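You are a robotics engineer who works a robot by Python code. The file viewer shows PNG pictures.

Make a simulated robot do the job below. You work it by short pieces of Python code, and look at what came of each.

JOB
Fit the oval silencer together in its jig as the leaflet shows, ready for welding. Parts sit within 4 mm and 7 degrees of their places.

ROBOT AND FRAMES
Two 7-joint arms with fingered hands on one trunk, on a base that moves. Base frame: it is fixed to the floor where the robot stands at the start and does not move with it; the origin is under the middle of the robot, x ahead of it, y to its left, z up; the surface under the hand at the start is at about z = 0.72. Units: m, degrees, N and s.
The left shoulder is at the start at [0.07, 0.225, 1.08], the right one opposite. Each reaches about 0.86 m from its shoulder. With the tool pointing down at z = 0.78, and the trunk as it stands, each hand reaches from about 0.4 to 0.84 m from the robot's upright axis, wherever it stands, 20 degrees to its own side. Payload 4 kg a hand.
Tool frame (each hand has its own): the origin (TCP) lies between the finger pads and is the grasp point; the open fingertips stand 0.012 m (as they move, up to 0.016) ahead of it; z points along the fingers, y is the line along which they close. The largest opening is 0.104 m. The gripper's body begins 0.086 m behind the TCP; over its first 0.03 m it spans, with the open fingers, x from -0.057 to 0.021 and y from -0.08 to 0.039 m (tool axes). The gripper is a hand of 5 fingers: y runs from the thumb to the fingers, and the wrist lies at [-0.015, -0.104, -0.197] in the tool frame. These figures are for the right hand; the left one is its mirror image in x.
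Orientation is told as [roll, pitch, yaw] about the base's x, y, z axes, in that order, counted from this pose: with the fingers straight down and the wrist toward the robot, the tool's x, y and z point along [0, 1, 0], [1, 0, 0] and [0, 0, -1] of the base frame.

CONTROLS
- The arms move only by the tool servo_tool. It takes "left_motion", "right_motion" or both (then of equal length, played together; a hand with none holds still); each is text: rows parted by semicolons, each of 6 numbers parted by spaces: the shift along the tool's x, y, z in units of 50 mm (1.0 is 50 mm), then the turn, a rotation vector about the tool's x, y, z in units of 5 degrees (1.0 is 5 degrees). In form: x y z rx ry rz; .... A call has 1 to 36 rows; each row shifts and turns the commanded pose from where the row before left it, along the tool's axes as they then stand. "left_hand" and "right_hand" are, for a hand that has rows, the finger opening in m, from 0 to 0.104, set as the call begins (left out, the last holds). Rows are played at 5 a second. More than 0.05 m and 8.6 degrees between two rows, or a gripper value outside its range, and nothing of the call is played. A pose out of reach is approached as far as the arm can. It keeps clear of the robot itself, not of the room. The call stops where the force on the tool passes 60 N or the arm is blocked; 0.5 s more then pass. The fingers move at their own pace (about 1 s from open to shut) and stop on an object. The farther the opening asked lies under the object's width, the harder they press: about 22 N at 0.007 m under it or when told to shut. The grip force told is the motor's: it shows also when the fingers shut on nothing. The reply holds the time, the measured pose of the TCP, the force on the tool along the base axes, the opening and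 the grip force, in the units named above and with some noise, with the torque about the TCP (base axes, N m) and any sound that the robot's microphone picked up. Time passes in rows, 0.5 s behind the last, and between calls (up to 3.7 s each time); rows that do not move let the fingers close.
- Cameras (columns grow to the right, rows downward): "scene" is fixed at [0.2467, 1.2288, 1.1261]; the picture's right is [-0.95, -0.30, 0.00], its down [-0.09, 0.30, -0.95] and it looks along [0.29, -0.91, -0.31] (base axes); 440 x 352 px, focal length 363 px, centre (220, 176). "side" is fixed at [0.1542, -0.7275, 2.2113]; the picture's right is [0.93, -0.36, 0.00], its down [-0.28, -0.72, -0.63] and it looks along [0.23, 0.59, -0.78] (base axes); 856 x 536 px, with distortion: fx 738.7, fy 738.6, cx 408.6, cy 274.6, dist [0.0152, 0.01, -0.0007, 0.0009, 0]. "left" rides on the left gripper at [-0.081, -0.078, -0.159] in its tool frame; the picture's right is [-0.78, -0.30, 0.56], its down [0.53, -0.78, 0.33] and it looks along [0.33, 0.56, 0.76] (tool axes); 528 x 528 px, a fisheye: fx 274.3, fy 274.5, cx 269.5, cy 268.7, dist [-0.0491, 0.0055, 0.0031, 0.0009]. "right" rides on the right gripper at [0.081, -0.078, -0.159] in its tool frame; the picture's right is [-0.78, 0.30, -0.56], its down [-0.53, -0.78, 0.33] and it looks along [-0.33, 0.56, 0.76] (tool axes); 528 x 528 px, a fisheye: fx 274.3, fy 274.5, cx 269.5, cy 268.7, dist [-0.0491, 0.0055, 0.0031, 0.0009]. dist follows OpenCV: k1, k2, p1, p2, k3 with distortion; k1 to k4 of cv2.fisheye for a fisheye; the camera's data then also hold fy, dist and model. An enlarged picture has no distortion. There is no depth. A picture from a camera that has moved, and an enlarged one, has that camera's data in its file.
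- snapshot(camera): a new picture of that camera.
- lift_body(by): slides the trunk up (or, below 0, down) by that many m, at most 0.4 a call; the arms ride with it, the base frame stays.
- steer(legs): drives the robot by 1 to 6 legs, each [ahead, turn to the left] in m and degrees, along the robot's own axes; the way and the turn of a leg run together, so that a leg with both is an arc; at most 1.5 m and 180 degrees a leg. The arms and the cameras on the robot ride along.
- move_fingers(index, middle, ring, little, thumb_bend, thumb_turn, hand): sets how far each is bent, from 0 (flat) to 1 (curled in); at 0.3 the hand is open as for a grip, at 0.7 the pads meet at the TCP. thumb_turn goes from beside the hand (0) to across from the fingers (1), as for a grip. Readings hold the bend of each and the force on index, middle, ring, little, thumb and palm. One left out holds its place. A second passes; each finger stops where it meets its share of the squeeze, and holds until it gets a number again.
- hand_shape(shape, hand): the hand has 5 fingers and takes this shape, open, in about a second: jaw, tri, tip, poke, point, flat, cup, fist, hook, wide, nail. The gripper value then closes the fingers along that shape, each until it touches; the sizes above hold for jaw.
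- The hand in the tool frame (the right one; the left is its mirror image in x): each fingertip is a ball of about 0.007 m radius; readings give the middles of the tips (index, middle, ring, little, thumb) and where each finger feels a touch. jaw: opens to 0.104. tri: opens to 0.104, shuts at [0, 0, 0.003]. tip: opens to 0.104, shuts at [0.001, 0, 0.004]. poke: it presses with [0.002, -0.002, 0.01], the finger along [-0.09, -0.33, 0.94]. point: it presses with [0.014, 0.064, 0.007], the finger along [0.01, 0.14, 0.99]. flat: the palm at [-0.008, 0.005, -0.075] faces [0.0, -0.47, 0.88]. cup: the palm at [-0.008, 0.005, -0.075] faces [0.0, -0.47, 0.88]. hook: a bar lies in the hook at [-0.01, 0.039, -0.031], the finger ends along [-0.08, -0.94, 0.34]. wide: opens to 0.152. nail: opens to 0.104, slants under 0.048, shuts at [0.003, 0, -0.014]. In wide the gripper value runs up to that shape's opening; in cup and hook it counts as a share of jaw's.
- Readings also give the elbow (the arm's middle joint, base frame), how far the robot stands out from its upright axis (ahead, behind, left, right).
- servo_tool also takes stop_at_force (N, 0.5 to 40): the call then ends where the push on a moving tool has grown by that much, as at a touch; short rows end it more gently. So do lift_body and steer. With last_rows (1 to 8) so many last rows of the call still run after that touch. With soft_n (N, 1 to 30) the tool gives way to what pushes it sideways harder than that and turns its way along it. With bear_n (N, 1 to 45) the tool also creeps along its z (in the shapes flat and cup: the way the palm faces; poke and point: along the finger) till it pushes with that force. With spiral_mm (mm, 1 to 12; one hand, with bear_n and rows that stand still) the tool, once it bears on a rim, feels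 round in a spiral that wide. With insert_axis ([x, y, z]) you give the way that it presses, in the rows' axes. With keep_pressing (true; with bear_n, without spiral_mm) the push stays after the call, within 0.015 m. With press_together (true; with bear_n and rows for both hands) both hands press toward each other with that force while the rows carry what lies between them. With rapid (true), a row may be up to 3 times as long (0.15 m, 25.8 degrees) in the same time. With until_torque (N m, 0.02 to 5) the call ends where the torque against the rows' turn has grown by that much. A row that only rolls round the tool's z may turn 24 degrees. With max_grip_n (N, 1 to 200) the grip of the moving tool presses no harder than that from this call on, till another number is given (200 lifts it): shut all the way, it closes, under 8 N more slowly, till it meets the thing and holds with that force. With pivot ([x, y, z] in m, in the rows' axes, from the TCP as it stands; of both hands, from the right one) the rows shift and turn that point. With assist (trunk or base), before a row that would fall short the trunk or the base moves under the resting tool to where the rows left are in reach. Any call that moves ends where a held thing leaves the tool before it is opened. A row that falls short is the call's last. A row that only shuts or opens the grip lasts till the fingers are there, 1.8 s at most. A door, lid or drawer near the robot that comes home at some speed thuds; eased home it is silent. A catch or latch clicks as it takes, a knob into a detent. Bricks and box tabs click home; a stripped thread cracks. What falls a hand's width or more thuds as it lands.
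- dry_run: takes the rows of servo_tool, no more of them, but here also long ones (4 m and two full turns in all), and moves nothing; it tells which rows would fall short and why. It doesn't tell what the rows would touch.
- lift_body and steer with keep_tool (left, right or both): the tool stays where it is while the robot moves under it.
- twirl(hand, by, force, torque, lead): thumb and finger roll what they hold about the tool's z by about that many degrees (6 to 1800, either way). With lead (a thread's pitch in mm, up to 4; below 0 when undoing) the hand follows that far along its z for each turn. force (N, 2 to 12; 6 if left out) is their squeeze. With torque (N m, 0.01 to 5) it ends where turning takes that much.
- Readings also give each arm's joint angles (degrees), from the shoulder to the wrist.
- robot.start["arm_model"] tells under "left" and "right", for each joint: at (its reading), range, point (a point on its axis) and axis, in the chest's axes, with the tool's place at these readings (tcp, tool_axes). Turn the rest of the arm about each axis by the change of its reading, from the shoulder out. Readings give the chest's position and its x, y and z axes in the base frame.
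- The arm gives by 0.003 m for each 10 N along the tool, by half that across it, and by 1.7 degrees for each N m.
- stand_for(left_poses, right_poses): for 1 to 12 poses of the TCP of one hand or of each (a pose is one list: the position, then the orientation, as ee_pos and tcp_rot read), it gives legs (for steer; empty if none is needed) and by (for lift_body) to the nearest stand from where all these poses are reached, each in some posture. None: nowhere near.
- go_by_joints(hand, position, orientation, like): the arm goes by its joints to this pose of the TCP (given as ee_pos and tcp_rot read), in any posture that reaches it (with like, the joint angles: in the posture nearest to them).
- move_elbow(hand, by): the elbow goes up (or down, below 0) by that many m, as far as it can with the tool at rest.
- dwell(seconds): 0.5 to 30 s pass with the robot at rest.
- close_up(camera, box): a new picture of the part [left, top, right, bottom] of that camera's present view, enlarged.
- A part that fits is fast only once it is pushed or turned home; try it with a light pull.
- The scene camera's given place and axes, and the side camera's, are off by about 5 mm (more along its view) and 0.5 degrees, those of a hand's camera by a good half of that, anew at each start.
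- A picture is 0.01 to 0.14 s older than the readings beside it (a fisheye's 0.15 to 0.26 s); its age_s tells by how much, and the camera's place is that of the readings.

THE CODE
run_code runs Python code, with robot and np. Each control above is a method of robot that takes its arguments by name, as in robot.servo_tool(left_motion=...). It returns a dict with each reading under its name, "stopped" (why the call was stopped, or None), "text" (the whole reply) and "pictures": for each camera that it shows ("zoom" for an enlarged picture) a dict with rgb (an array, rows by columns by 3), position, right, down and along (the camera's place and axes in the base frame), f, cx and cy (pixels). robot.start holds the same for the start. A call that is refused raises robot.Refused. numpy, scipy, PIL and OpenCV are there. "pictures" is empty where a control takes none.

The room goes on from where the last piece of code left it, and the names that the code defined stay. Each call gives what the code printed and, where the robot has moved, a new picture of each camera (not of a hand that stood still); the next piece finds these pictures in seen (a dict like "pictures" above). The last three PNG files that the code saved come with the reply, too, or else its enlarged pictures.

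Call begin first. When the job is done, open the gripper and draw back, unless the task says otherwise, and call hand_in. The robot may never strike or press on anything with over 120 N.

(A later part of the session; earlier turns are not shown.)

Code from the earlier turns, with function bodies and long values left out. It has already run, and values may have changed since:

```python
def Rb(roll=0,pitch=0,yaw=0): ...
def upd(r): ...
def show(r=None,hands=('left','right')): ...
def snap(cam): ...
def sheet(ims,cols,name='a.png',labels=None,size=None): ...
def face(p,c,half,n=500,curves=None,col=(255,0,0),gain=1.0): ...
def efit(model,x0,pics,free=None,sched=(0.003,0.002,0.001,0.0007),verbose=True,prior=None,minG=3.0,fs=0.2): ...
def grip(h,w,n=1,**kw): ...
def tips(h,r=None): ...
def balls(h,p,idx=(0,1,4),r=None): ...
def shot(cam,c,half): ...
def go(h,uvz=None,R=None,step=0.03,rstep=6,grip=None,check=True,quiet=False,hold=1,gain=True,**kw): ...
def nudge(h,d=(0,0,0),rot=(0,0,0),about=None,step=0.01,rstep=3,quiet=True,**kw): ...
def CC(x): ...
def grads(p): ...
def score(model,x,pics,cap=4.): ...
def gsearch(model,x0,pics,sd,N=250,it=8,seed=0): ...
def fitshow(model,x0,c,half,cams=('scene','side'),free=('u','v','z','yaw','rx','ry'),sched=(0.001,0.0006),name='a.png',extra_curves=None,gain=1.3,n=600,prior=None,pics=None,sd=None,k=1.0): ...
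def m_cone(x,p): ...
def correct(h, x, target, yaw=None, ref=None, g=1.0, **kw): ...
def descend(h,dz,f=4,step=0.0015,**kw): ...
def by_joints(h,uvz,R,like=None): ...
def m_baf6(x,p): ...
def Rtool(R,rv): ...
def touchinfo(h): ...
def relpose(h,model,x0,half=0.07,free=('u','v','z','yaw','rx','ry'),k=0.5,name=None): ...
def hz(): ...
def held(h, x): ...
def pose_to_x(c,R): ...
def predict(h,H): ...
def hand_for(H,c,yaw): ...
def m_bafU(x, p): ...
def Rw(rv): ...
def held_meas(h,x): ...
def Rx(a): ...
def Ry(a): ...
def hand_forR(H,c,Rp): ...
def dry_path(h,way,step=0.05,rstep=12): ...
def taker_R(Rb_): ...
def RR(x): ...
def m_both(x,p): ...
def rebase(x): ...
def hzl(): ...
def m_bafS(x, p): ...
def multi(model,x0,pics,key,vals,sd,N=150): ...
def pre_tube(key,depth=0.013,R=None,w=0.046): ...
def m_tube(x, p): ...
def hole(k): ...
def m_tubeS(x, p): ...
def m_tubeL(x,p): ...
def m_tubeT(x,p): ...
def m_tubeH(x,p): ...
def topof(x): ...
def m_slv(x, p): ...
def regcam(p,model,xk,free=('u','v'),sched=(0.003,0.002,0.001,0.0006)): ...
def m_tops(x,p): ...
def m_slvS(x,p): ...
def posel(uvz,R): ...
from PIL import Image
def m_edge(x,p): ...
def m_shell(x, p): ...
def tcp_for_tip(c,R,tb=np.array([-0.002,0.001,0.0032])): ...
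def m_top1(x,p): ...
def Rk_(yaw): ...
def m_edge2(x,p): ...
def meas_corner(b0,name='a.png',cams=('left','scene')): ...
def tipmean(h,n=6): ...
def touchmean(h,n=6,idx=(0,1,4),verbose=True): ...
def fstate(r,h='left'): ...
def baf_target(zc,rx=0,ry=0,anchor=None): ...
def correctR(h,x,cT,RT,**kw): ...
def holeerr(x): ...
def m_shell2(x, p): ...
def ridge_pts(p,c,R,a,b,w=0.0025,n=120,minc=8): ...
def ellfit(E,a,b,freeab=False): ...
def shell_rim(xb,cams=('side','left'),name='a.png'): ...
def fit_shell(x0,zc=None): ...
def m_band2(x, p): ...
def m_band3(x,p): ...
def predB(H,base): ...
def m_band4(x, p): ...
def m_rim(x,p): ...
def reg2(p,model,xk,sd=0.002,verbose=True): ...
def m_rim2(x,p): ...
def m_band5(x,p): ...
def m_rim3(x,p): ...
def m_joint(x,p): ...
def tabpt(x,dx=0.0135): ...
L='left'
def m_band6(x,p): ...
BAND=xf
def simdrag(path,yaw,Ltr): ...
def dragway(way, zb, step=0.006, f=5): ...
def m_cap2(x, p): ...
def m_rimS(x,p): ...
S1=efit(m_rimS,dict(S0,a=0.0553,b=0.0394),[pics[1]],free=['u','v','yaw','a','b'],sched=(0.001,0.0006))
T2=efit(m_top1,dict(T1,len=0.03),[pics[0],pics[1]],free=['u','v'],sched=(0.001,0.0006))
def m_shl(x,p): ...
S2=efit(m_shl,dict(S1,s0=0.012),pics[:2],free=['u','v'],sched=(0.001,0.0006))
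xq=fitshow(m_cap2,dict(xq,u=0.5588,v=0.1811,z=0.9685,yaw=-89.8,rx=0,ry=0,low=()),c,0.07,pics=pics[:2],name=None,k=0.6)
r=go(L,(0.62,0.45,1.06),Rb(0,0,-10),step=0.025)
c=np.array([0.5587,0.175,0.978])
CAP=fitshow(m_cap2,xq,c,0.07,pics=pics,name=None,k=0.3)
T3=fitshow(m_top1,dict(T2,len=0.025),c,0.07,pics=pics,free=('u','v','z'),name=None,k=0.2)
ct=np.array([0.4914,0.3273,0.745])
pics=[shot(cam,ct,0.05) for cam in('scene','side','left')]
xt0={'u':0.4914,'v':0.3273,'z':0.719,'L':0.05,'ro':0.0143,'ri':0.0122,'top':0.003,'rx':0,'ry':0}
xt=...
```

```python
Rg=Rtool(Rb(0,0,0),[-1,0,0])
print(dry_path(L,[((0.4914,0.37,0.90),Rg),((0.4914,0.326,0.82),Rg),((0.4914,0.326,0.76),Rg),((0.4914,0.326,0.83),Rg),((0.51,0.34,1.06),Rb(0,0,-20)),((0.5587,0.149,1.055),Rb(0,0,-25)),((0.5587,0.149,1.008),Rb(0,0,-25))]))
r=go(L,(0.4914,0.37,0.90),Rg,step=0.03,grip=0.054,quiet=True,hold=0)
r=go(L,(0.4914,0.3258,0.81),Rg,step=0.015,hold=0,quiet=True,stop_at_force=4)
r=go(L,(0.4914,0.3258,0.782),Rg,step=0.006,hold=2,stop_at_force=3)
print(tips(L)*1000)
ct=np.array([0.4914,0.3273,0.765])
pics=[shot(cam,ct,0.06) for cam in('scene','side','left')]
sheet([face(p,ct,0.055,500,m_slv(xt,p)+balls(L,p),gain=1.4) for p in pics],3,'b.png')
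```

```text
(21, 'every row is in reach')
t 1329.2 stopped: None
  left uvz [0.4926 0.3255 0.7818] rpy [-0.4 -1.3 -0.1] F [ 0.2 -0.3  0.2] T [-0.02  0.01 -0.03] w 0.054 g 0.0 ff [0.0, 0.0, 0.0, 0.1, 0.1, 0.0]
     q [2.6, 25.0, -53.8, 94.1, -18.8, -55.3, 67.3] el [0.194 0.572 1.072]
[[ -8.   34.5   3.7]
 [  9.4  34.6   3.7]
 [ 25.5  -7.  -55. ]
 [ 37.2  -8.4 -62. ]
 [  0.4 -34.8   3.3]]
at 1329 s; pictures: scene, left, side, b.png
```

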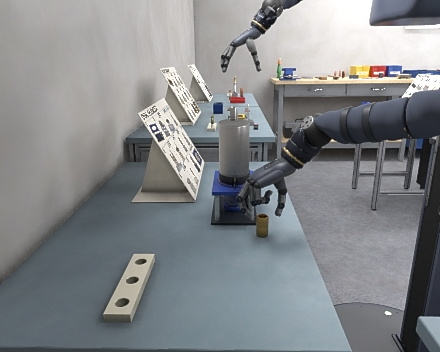

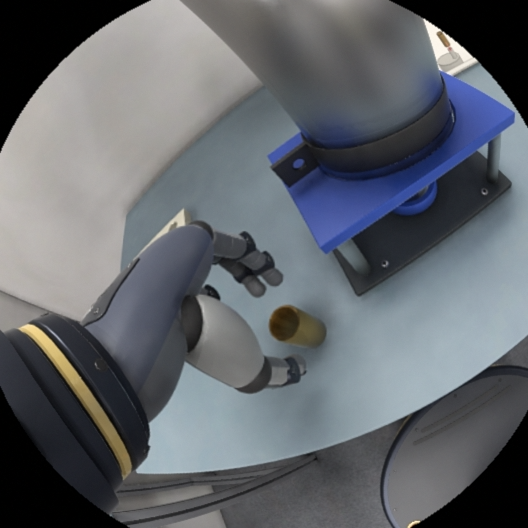

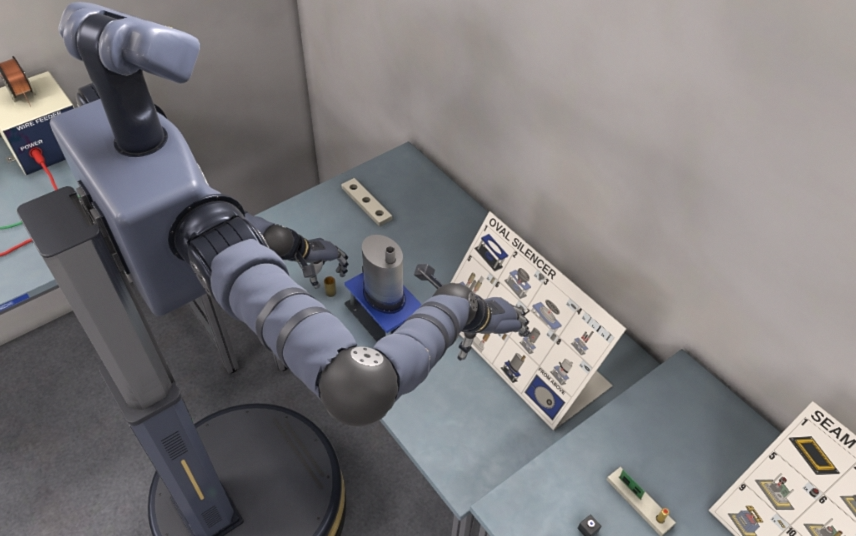

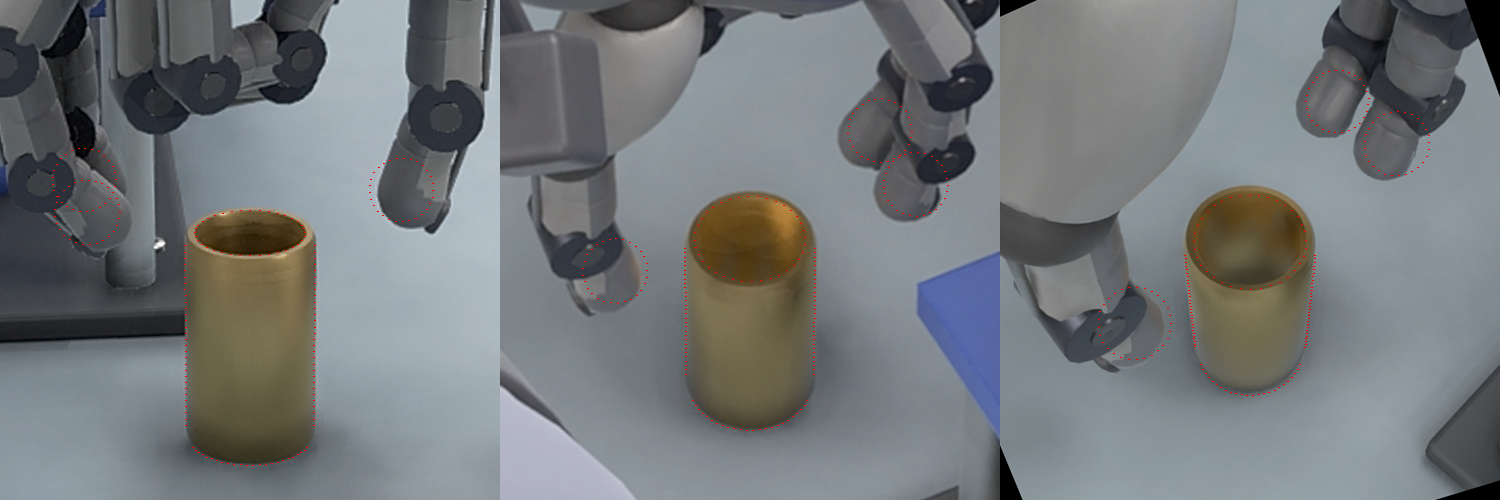

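```python
r=nudge(L,(0,0.0005,-0.022),step=0.003,hold=2,stop_at_force=2); print(r['stopped'])
r=grip(L,0.034,n=4,max_grip_n=2); touchinfo(L)
r=grip(L,0.024,n=5,max_grip_n=2); touchinfo(L)
r=grip(L,0.016,n=5,max_grip_n=5); show(r,(L,)); touchinfo(L)
r=nudge(L,(0,0,0.006),step=0.0015,hold=2); show(r,(L,)); touchmean(L,4)
pics=[shot(cam,ct,0.06) for cam in('scene','side','left')]
xt2=fitshow(m_slv,dict(xt,z=0.725,top=0.022),ct,0.055,pics=pics[:2],free=('u','v','z','rx','ry'),name=None,k=0.5)
sheet([face(p,ct,0.055,500,m_slv(xt2,p),gain=1.4) for p in pics],3,'b.png')
```

```text
None
     idx c [-10.   23.2   3.2] touch-c None F 0.1
     mid c [ 9.1 24.1  3.7] touch-c None F 0.1
     thb c [  0.2 -25.7   3.2] touch-c None F 0.1
     idx c [-9.3 19.4  3.9] touch-c [ 4.  -4.2 -0.3] F 1.0
     mid c [ 8.4 19.6  3.9] touch-c [-2.2 -5.6 -0.2] F 0.5
     thb c [ -1.5 -19.    3.4] touch-c [0.7 6.2 0.3] F 1.5
t 1338.1 stopped: None
  left uvz [0.4919 0.3272 0.7589] rpy [-0.4 -1.3 -0.1] F [-0.3  0.   0.1] T [ 0.01 -0.   -0.02] w 0.0244 g 4.8 ff [2.6, 2.0, 0.0, 0.0, 4.3, 0.1]
     q [3.1, 23.8, -54.7, 88.9, -20.6, -51.8, 69.8] el [0.2   0.561 1.071]
     idx c [-8.4 18.4  4.8] touch-c [ 2.6 -3.1 -1.1] F 2.6
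     mid c [ 9.7 20.1  3.6] touch-c [-4.1 -6.3  0.4] F 2.0
     thb c [ -0.4 -18.1   2.5] touch-c [0.  6.7 0.4] F 4.3
t 1339.6 stopped: None
  left uvz [0.4914 0.3269 0.7652] rpy [-0.4 -1.3 -0.1] F [ 0.   0.2 -0.9] T [-0.01  0.    0.01] w 0.0244 g 5.0 ff [2.5, 2.1, 0.1, 0.1, 4.1, 0.0]
     q [3.0, 24.1, -54.5, 90.3, -20.1, -52.8, 69.2] el [0.198 0.566 1.068]
   finger 0 tip [-8.4 18.4  4.8] touch [-6.2 15.1  4.2] n 4 F 2.4
   finger 1 tip [ 9.7 20.1  3.6] touch [ 5.4 14.   4.1] n 4 F 1.8
   finger 4 tip [ -0.6 -18.    2.8] touch [ -1.  -12.2   3.4] n 4 F 3.9
   tcp [0.4915 0.3269 0.7652]
{'u': 0.4928, 'v': 0.327, 'z': 0.7252, 'rx': 0.2569, 'ry': -0.3836} | mad mm [(0.09, 115), (0.2, 94)]
at 1342 s; pictures: scene, left, side, b.png
```

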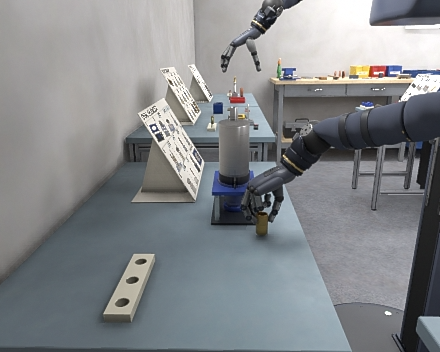

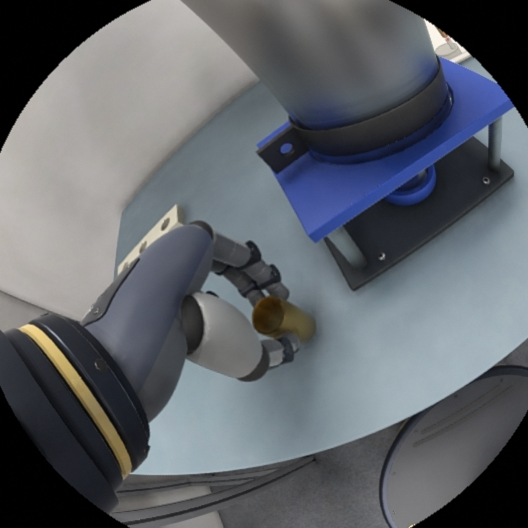

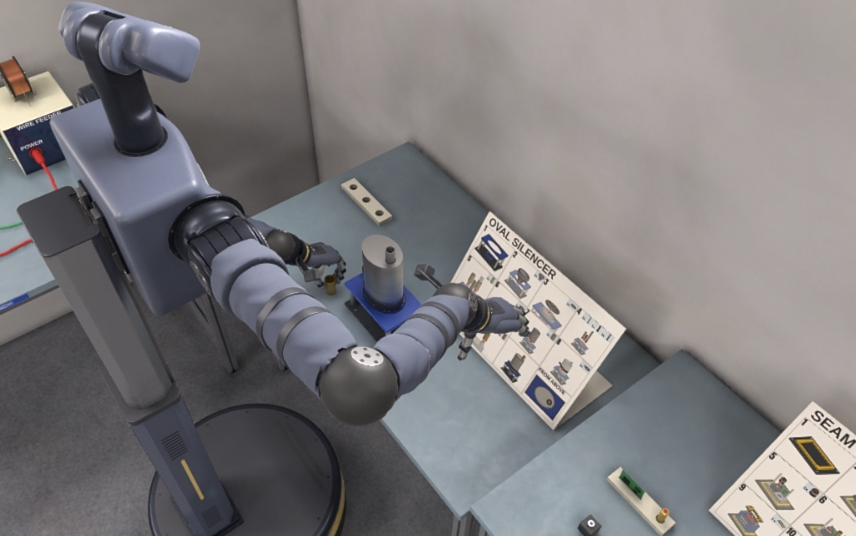

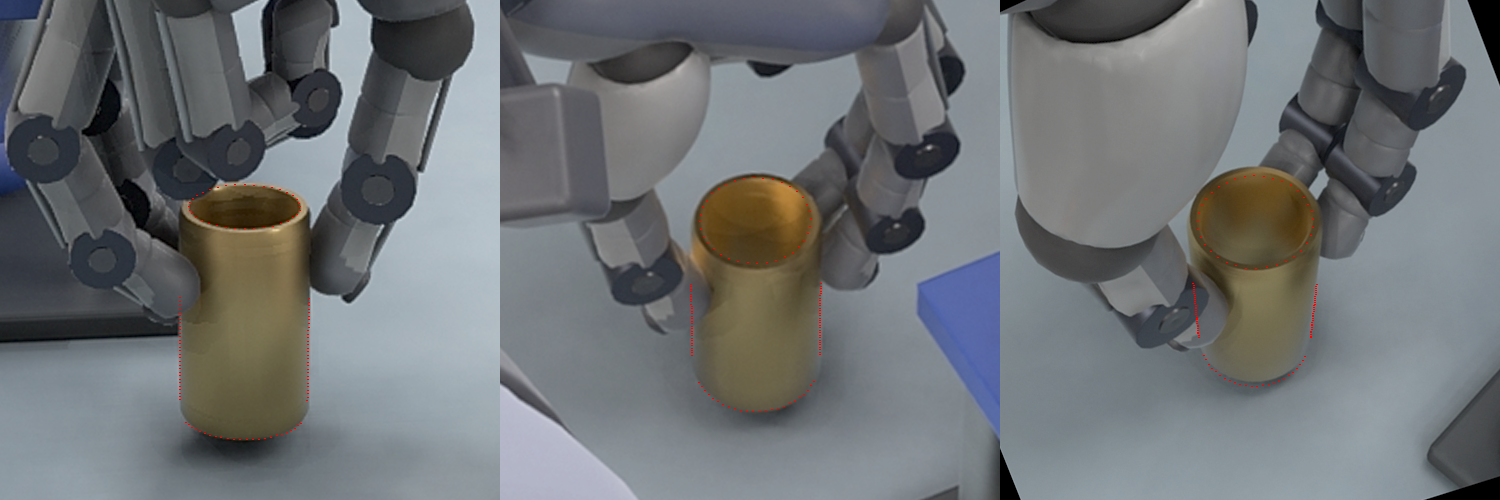

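```python
HT=held(L,dict(xt2,yaw=0))
p1,R1=hand_for(HT,(0.4914,0.345,0.80),0); p2,R2=hand_for(HT,(0.51,0.34,1.02),-20); p3,R3=hand_for(HT,(0.5587,0.1494,1.018),-25)
print(dry_path(L,[(p1,R1),(p2,R2),(p3,R3),(p3-[0,0,0.05],R3)]))
r=go(L,p1,R1,step=0.015,quiet=True,hold=0)
r=go(L,p2,R2,step=0.02,rstep=4,quiet=True,hold=0); touchinfo(L)
r=go(L,p3,R3,step=0.015,rstep=4,hold=2,stop_at_force=4); touchinfo(L)
ct=np.array([0.5587,0.1494,1.025])
pics=[shot(cam,ct,0.06) for cam in('scene','side','left')]
xt3=fitshow(m_slv,dict(xt2,u=0.5587,v=0.1494,z=1.018,rx=0,ry=0,top=0.022),ct,0.055,pics=pics[:2],free=('u','v','z','rx','ry'),name=None,k=1)
sheet([face(p,ct,0.055,500,m_slv(xt3,p)+m_top1(T3,p),gain=1.3) for p in pics],3,'b.png')
```

```text
(13, 'every row is in reach')
     idx c [-8.4 18.4  4.8] touch-c [ 2.9 -3.  -0.7] F 2.3
     mid c [ 9.7 20.1  3.6] touch-c [-3.2 -6.2  0.2] F 1.8
     thb c [ -0.6 -18.    2.8] touch-c [-0.7  6.4  1.3] F 3.8
t 1356.6 stopped: None
  left uvz [0.5582 0.1487 1.0575] rpy [ -0.5  -0.4 -24.9] F [ 0.1 -0.  -1.1] T [ 0.01 -0.03 -0.03] w 0.0246 g 5.0 ff [2.3, 1.6, 0.1, 0.0, 3.8, 0.0]
     q [37.5, 8.2, -59.3, 109.9, 14.0, -90.8, 42.1] el [0.381 0.477 1.125]
     idx c [-8.9 19.5  3.2] touch-c [ 2.3 -5.9 -0.3] F 2.3
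     mid c [ 9.7 20.1  3.6] touch-c [-4.2 -6.6 -0.3] F 1.6
     thb c [ -0.6 -18.    2.8] touch-c [-0.1  5.3  0.6] F 3.8
{'u': 0.5584, 'v': 0.1485, 'z': 1.017, 'rx': -0.7619, 'ry': 1.0758} | mad mm [(0.14, 120), (0.15, 108)]
at 1357 s; pictures: scene, left, side, b.png
```

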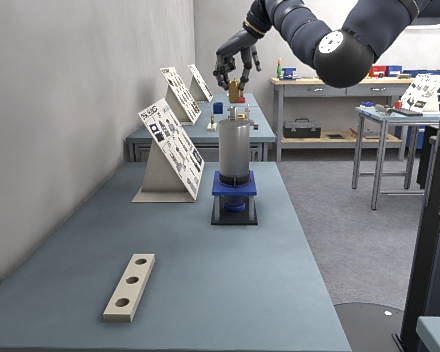

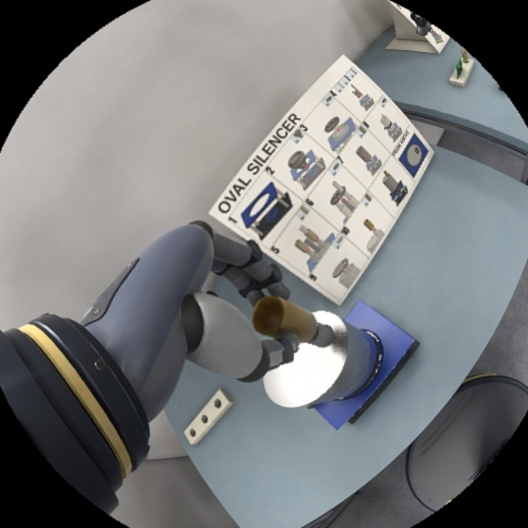

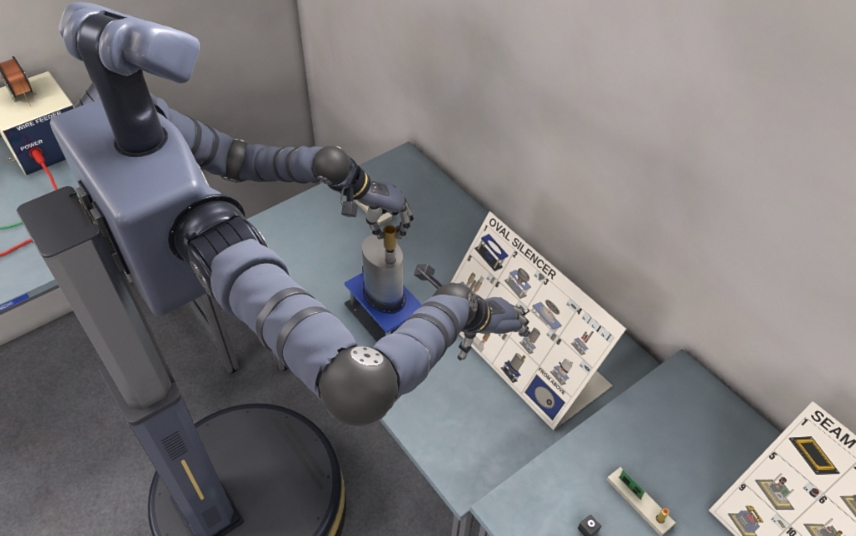

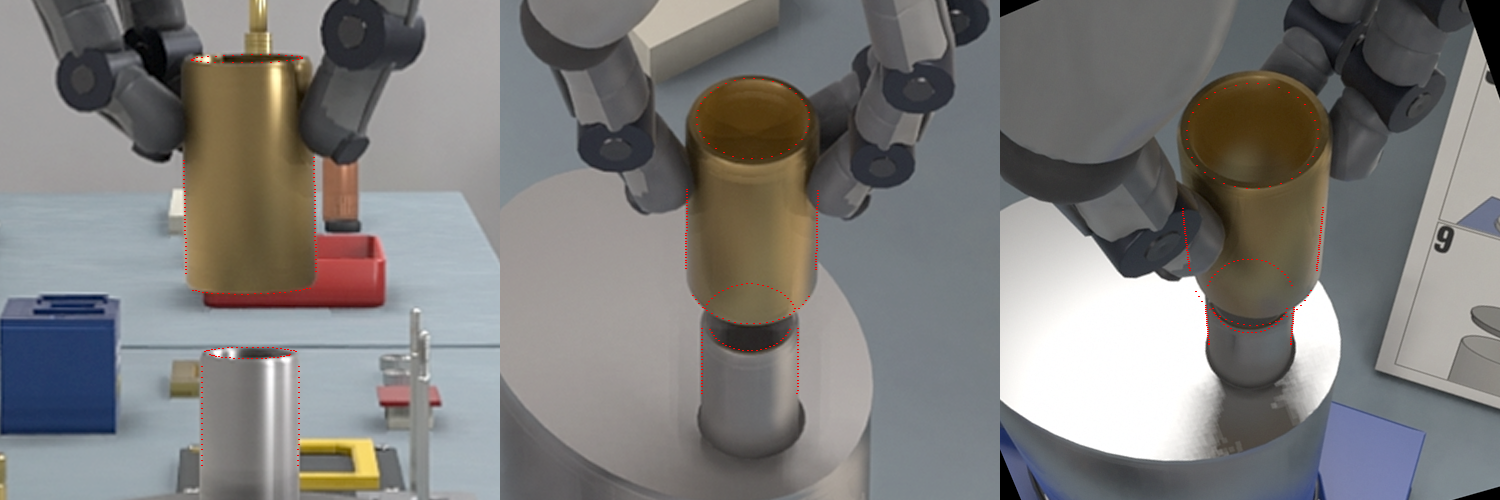

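```python
r=correct(L,xt3,(0.5587,0.1494,1.0055),yaw=0,step=0.002,rstep=1,hold=2,stop_at_force=1.5); print(r['stopped'])
ct=np.array([0.5587,0.1494,1.015])
pics=[shot(cam,ct,0.06) for cam in('scene','side','left')]
xt3=fitshow(m_slv,dict(xt3,u=0.5587,v=0.1494,z=1.0055,rx=0,ry=0),ct,0.055,pics=pics[:2],free=('u','v','z','rx','ry'),name=None,k=0.4)
sheet([face(p,ct,0.055,500,m_slv(xt3,p)+m_top1(T3,p),gain=1.3) for p in pics],3,'b.png')
```

```text
correct d mm [  0.3   0.9 -11.5] rot [ 0.76 -1.08  0.  ]
None
{'u': 0.5586, 'v': 0.1494, 'z': 1.0053, 'rx': 0.2492, 'ry': 0.0153} | mad mm [(0.2, 119), (0.1, 108)]
at 1361 s; pictures: scene, left, side, b.png
```

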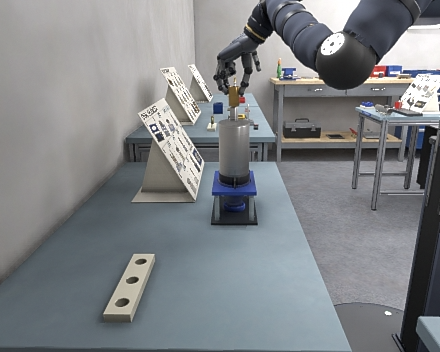

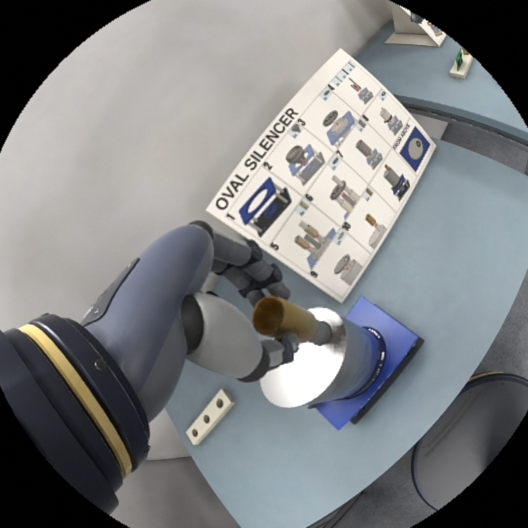

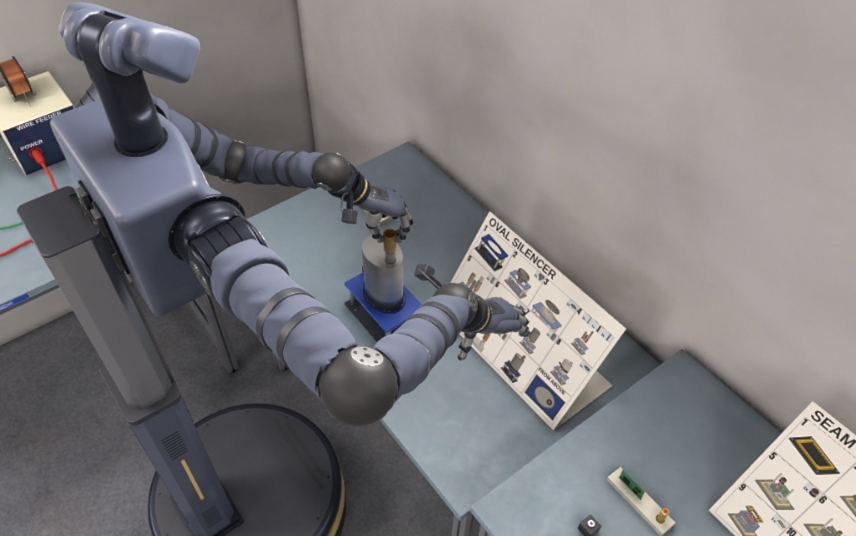

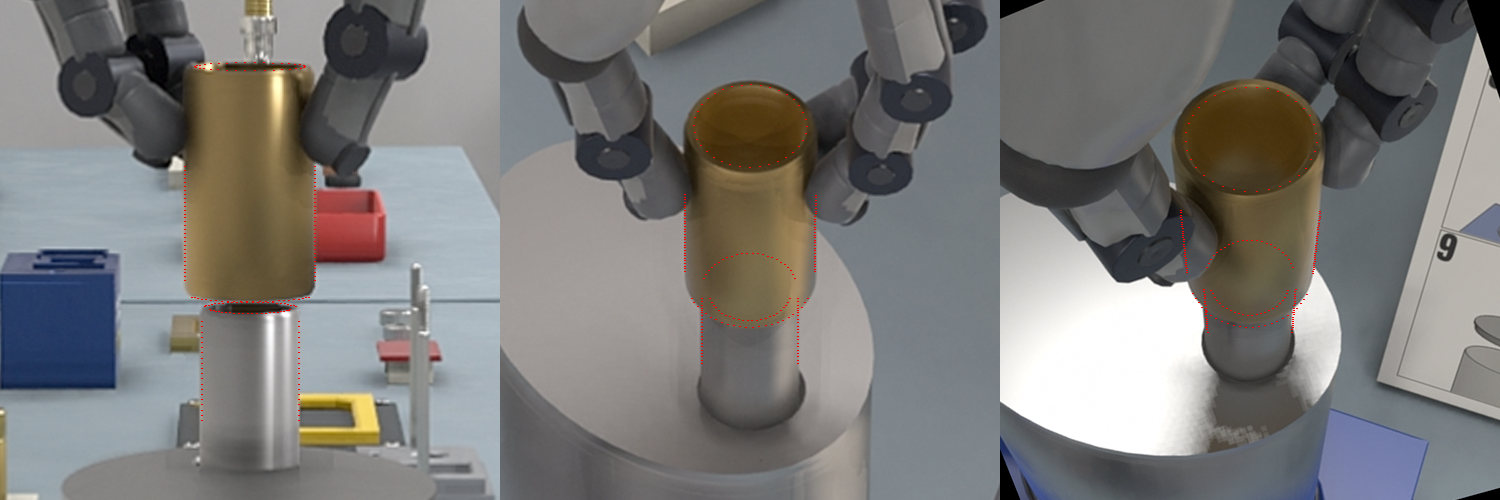

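```python
st=descend(L,0.010,f=1.5,step=0.001)
if not st: st=descend(L,0.022,f=1.5,step=0.002)
if not st: st=descend(L,0.0065,f=1.2,step=0.0008)
touchinfo(L)
ct=np.array([0.5587,0.1494,0.993])
pics=[shot(cam,ct,0.06) for cam in('scene','side','left')]
xt4=fitshow(m_slv,dict(xt3,z=0.9685),ct,0.055,pics=pics[:2],free=('u','v','z','rx','ry'),name=None,k=0.5)
sheet([face(p,ct,0.055,500,m_slv(xt4,p),gain=1.3) for p in pics],3,'b.png')
```

```text
stopped: None
t 1365.8 stopped: None
  left uvz [0.557  0.1506 1.0352] rpy [  0.9  -0.9 -25. ] F [ 0.  -0.3 -0.9] T [-0.01 -0.02  0.05] w 0.0232 g 5.3 ff [2.4, 2.0, 0.1, 0.1, 3.7, 0.1]
     q [36.0, 8.8, -61.1, 108.4, 11.3, -88.2, 42.3] el [0.372 0.479 1.117]
stopped: None
t 1369.2 stopped: None
  left uvz [0.5583 0.1493 1.0131] rpy [  0.9  -0.9 -25. ] F [-0.4  0.2 -1.2] T [-0.02 -0.   -0.02] w 0.0213 g 5.0 ff [2.7, 1.8, 0.0, 0.1, 4.3, 0.1]
     q [34.2, 9.4, -62.1, 106.3, 9.7, -84.7, 42.5] el [0.363 0.48  1.109]
   >> stopped in row 9 (left hand): the force on the tool changed by as much as was asked; the commanded pose now lies on the row's line, as far along as the tool got
stopped: stopped in row 9 (left hand): the force on the tool changed by as much as was asked; the commanded pose now lies on the row's line, as far along as the tool got
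t 1372.1 stopped: None
  left uvz [0.5573 0.1495 1.0084] rpy [  0.9  -0.9 -25. ] F [0.5 0.3 0.1] T [-0.01  0.05 -0.02] w 0.0233 g 4.9 ff [3.1, 1.1, 0.1, 0.1, 3.8, 0.0]
     q [33.8, 9.5, -62.3, 105.9, 9.3, -84.0, 42.6] el [0.36  0.485 1.11 ]
     idx c [-9.1 18.9  3.4] touch-c [ 3.1 -4.8  0.5] F 3.1
     mid c [ 8.3 18.7  3.6] touch-c [-2.2 -4.6  1. ] F 1.1
     thb c [ -1.5 -18.2   2.9] touch-c [ 1.6  7.  -0.2] F 3.8
{'u': 0.5587, 'v': 0.1504, 'z': 0.9683, 'rx': 1.3759, 'ry': -0.0378} | mad mm [(0.12, 118), (0.07, 91)]
at 1372 s; pictures: scene, left, side, b.png
```

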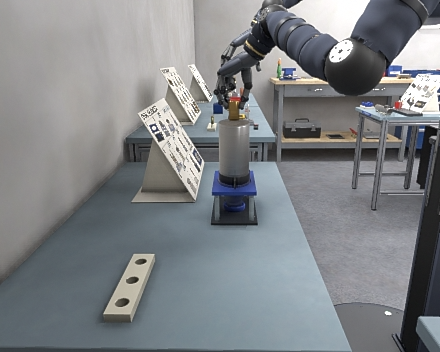

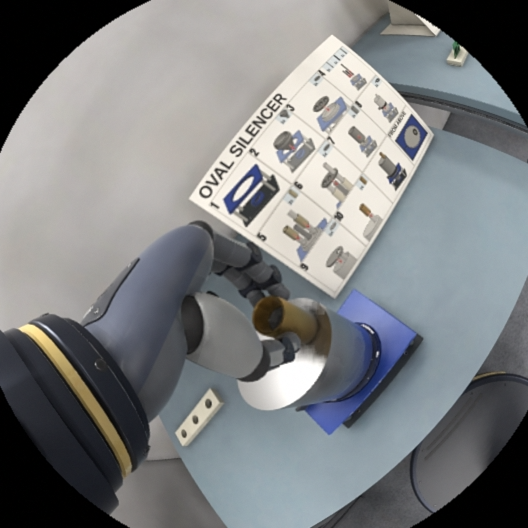

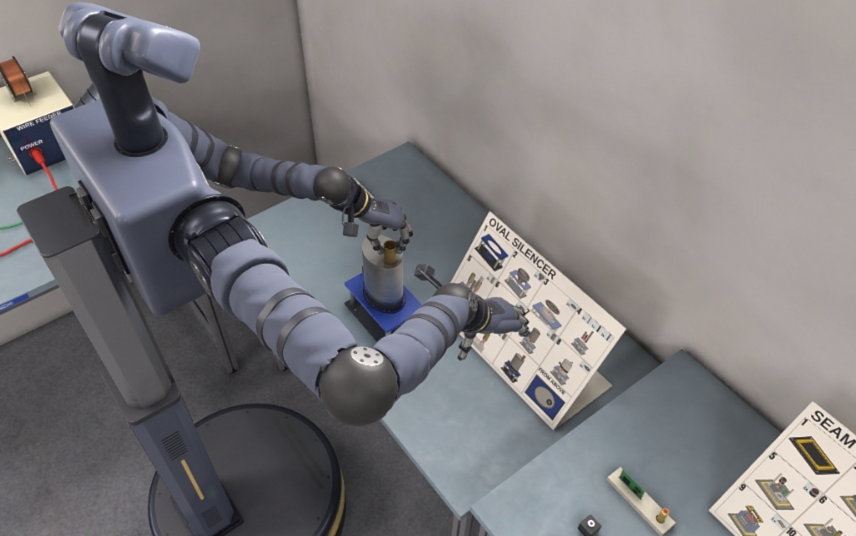

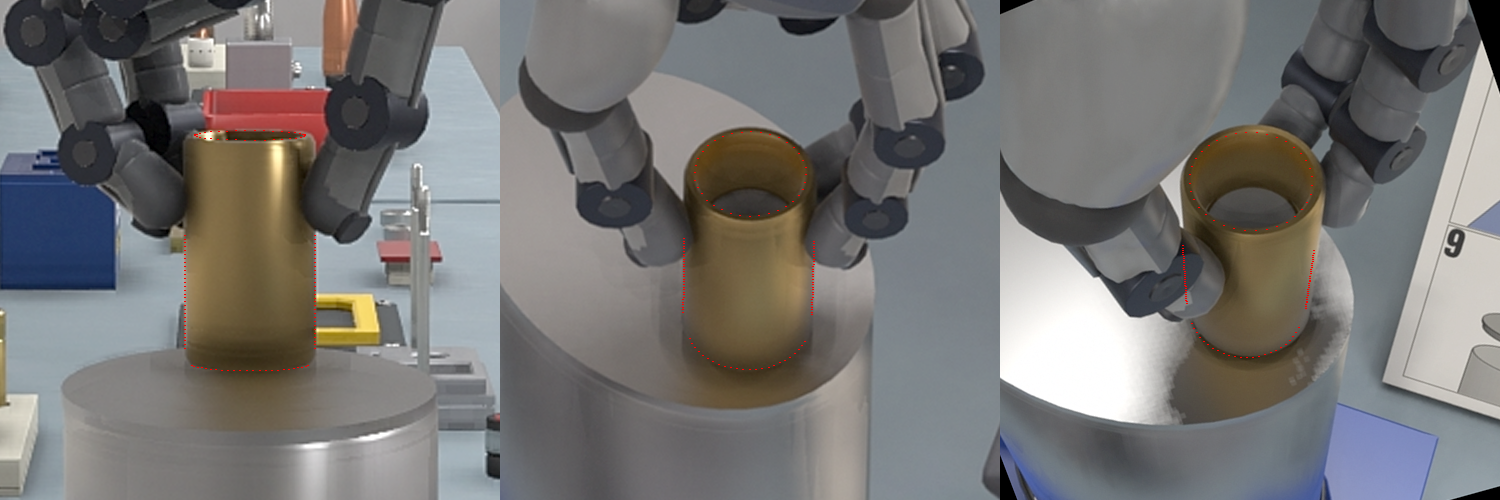

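```python
r=grip(L,0.06,n=5); show(r,(L,))
r=nudge(L,(0,0,0.045),step=0.006,hold=0,stop_at_force=2.5); print(r['stopped'])
r=go(L,(0.55,0.30,1.07),Rb(0,0,-25),step=0.025,quiet=True,hold=0)
r=go(L,(0.45,0.46,1.03),Rb(0,0,-35),step=0.03,grip=0.104,max_grip_n=200)
r=go('right',(0.42,-0.25,1.06),Rb(0,0,10),step=0.03)
r=upd(robot.dwell(seconds=3))
c=np.array([0.5587,0.18,0.88])
c2=np.array([0.5587,0.17,0.985])
pics=[shot(cam,c2,0.085) for cam in('scene','side')]
TIP=fitshow(m_slv,dict(xt4,top=0.003),c2,0.055,pics=pics,free=('u','v','z','rx','ry'),name=None,k=0.4)
CAP2=fitshow(m_cap2,dict(CAP,hole=0),c2,0.07,pics=pics,name=None,k=0.2)
c3=np.array([0.5586,0.195,0.828]); p3_=[shot(cam,c3,0.09) for cam in('scene','side')]
B2=fitshow(m_band6,BAND,c3,0.08,pics=p3_,name=None,k=0.2)
pp=[shot(cam,c,0.19) for cam in('scene','side')]
sheet([face(p,c,0.175,750,None,gain=1.3) for p in pp],2,'a.png')
pl=shot('side',(0.72,-0.17,0.80),0.13); Image.fromarray(pl['rgb']).save('b.png')
```

```text
t 1376.5 stopped: None
  left uvz [0.5572 0.1494 1.0084] rpy [  0.9  -0.9 -25. ] F [ 0.  -0.1 -0.1] T [ 0.02  0.03 -0.03] w 0.0611 g 0.1 ff [0.0, 0.1, 0.0, 0.0, 0.1, 0.0]
     q [33.8, 9.5, -62.3, 105.9, 9.3, -84.0, 42.6] el [0.36  0.485 1.11 ]
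None
t 1382.7 stopped: None
  left uvz [0.4513 0.4616 1.0315] rpy [ -0.1  -0.4 -35. ] F [0.6 0.3 0.5] T [ 0.01 -0.01  0.02] w 0.1038 g 0.1 ff [0.1, 0.0, 0.1, 0.0, 0.0, 0.0]
     q [-2.2, 79.7, -30.8, 138.1, 40.4, -42.7, 28.9] el [0.183 0.769 1.306]
t 1384.4 stopped: None
  right uvz [ 0.4185 -0.2481  1.0618] rpy [-0.1  0.  10.1] F [-0.2 -0.9  0.1] T [-0.    0.02 -0.01] w 0.0968 g 0.1 ff [0.0, 0.0, 0.0, 0.1, 0.0, 0.1]
     q [21.5, 116.6, -70.3, 124.1, 33.5, -2.9, 57.2] el [ 0.126 -0.307  1.5  ]
{'u': 0.559, 'v': 0.1503, 'z': 0.9682, 'rx': 0.5283, 'ry': -0.4867} | mad mm [(0.24, 119), (0.09, 109)]
{'u': 0.5588, 'v': 0.1814, 'z': 0.9683, 'yaw': -89.7322, 'rx': 0.043, 'ry': 0.2071} | mad mm [(0.12, 68), (0.08, 72)]
{'u': 0.5581, 'v': 0.1819, 'z': 0.8367, 'yaw': 90.7133, 'rx': 0.1663, 'ry': -0.3513} | mad mm [(0.23, 115), (0.12, 79)]
at 1393 s; pictures: scene, right, left, side, a.png, b.png
```

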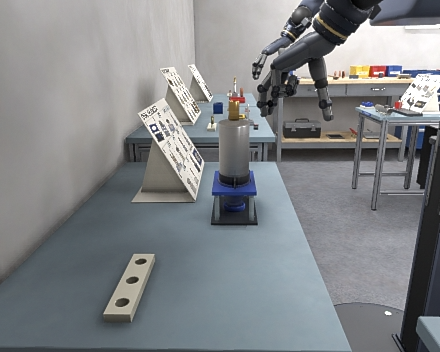

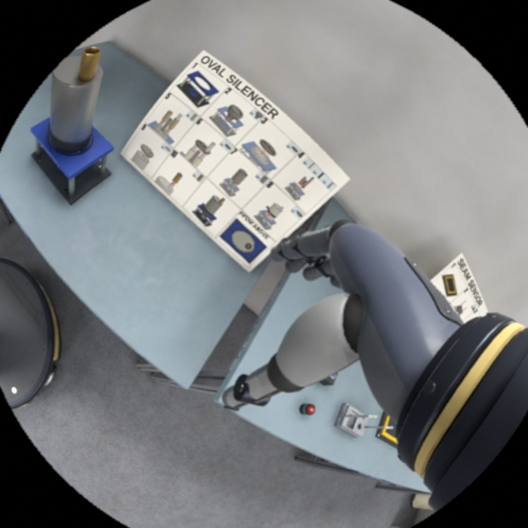

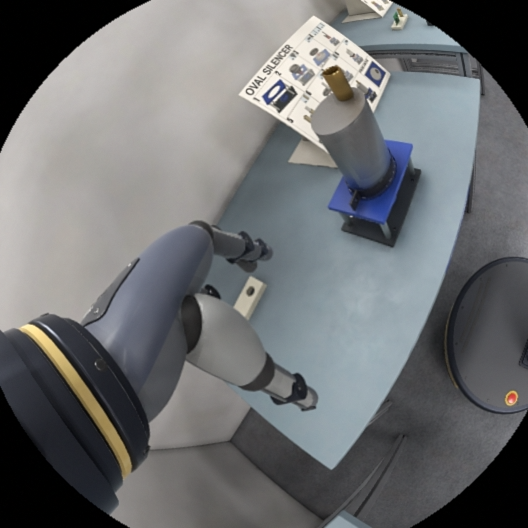

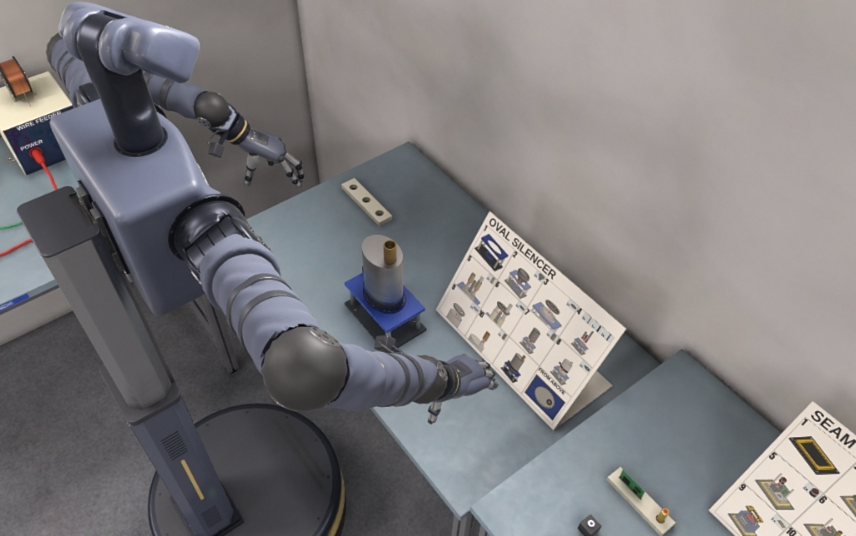

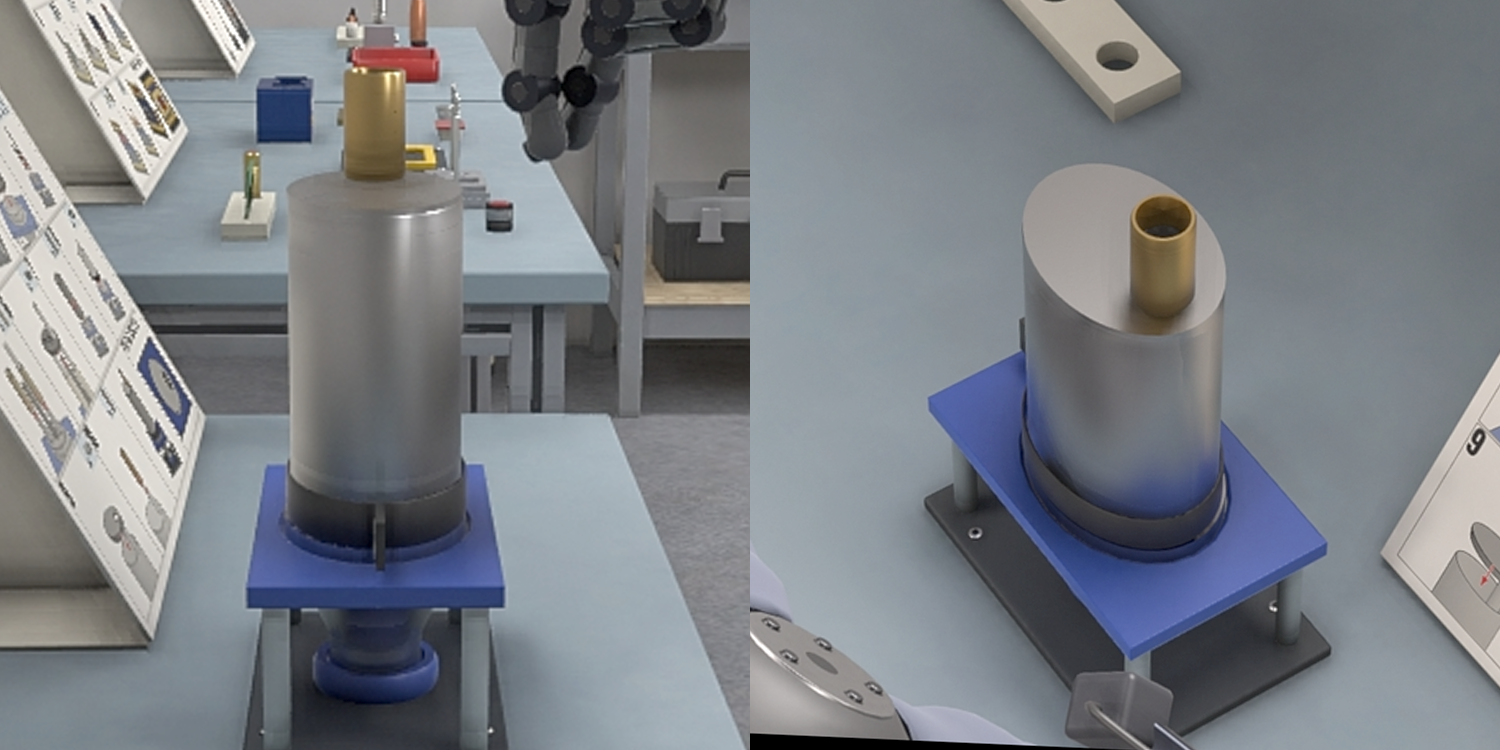

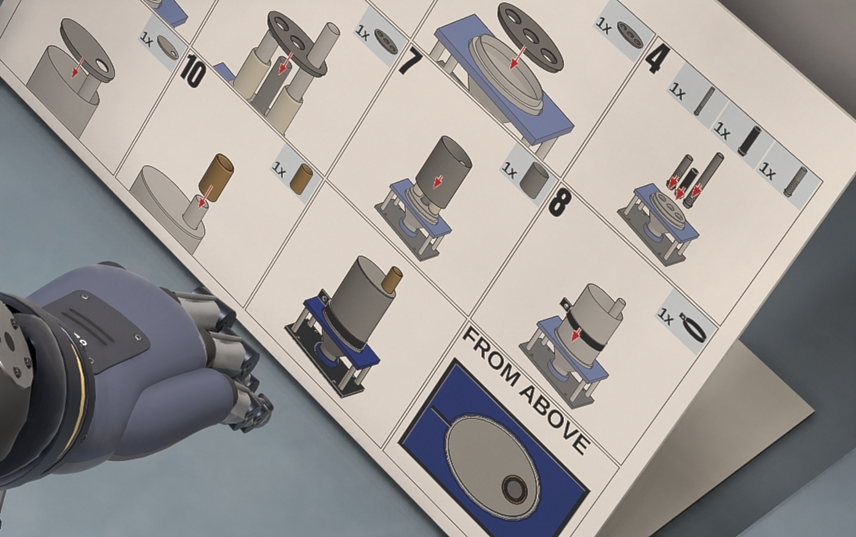

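```python
s0=robot.start['pictures']; a=snap('side'); b=snap('scene')
sheet([s0['side']['rgb'],a['rgb']],1,'a.png'); sheet([s0['scene']['rgb'],b['rgb']],2,'b.png',size=528)
show(upd(robot.dwell(seconds=1)))
```

```text
t 1397.6 stopped: None
  left uvz [0.4512 0.4613 1.0315] rpy [ -0.1  -0.2 -35. ] F [-0.  -0.  -0.1] T [-0.01 -0.02  0.01] w 0.1038 g 0.2 ff [0.0, 0.0, 0.0, 0.0, 0.1, 0.1]
     q [-2.1, 79.6, -30.8, 138.2, 40.4, -42.9, 29.0] el [0.183 0.769 1.306]
  right uvz [ 0.4185 -0.2482  1.0618] rpy [-0.1  0.  10.1] F [-0.   0.  -0.4] T [-0.01  0.02  0.01] w 0.0968 g 0.2 ff [0.0, 0.0, 0.0, 0.1, 0.0, 0.0]
     q [21.3, 116.6, -70.1, 124.0, 33.5, -2.9, 57.2] el [ 0.127 -0.308  1.5  ]
at 1398 s; pictures: scene, side, a.png, b.png
```

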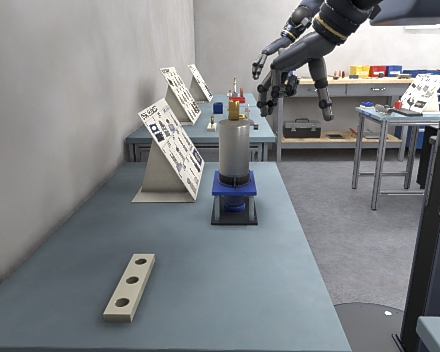

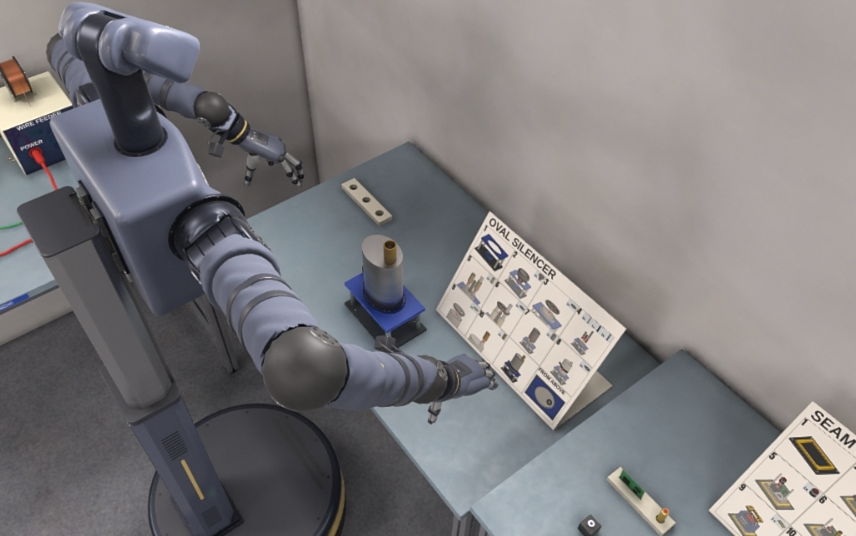

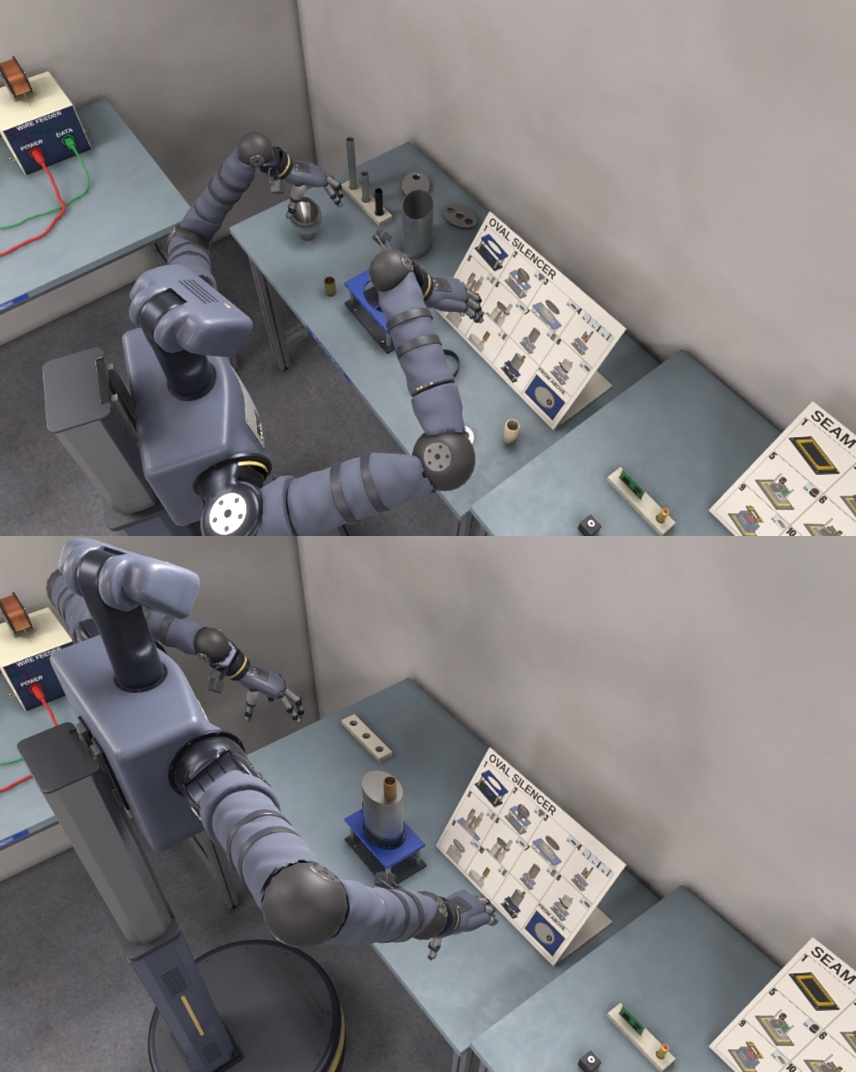

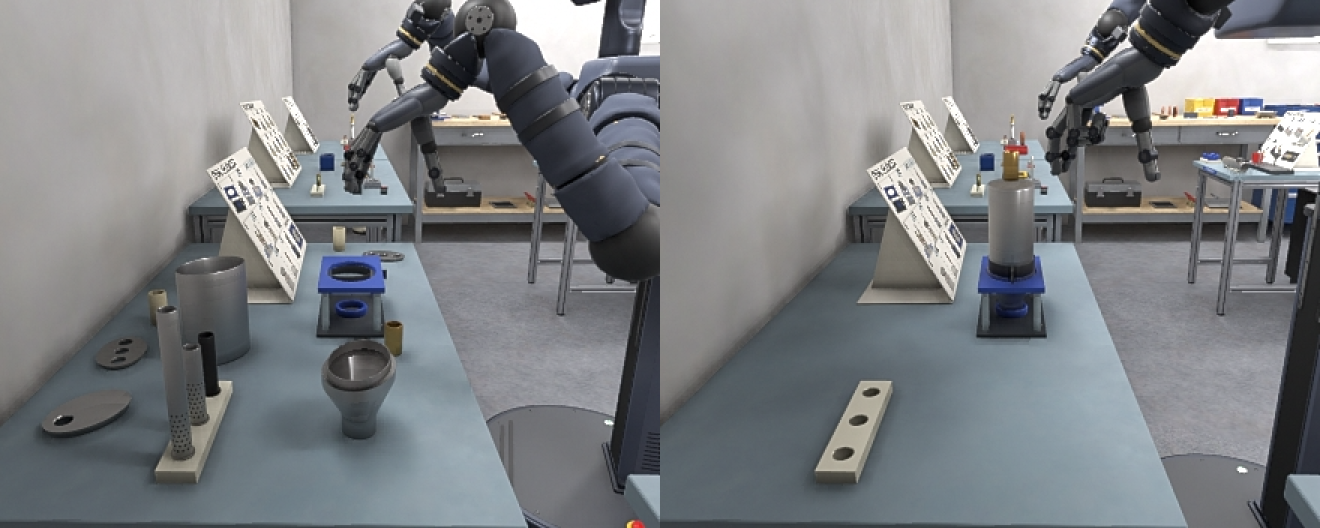

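Request:
hand_in()

```text
Handed in.
```

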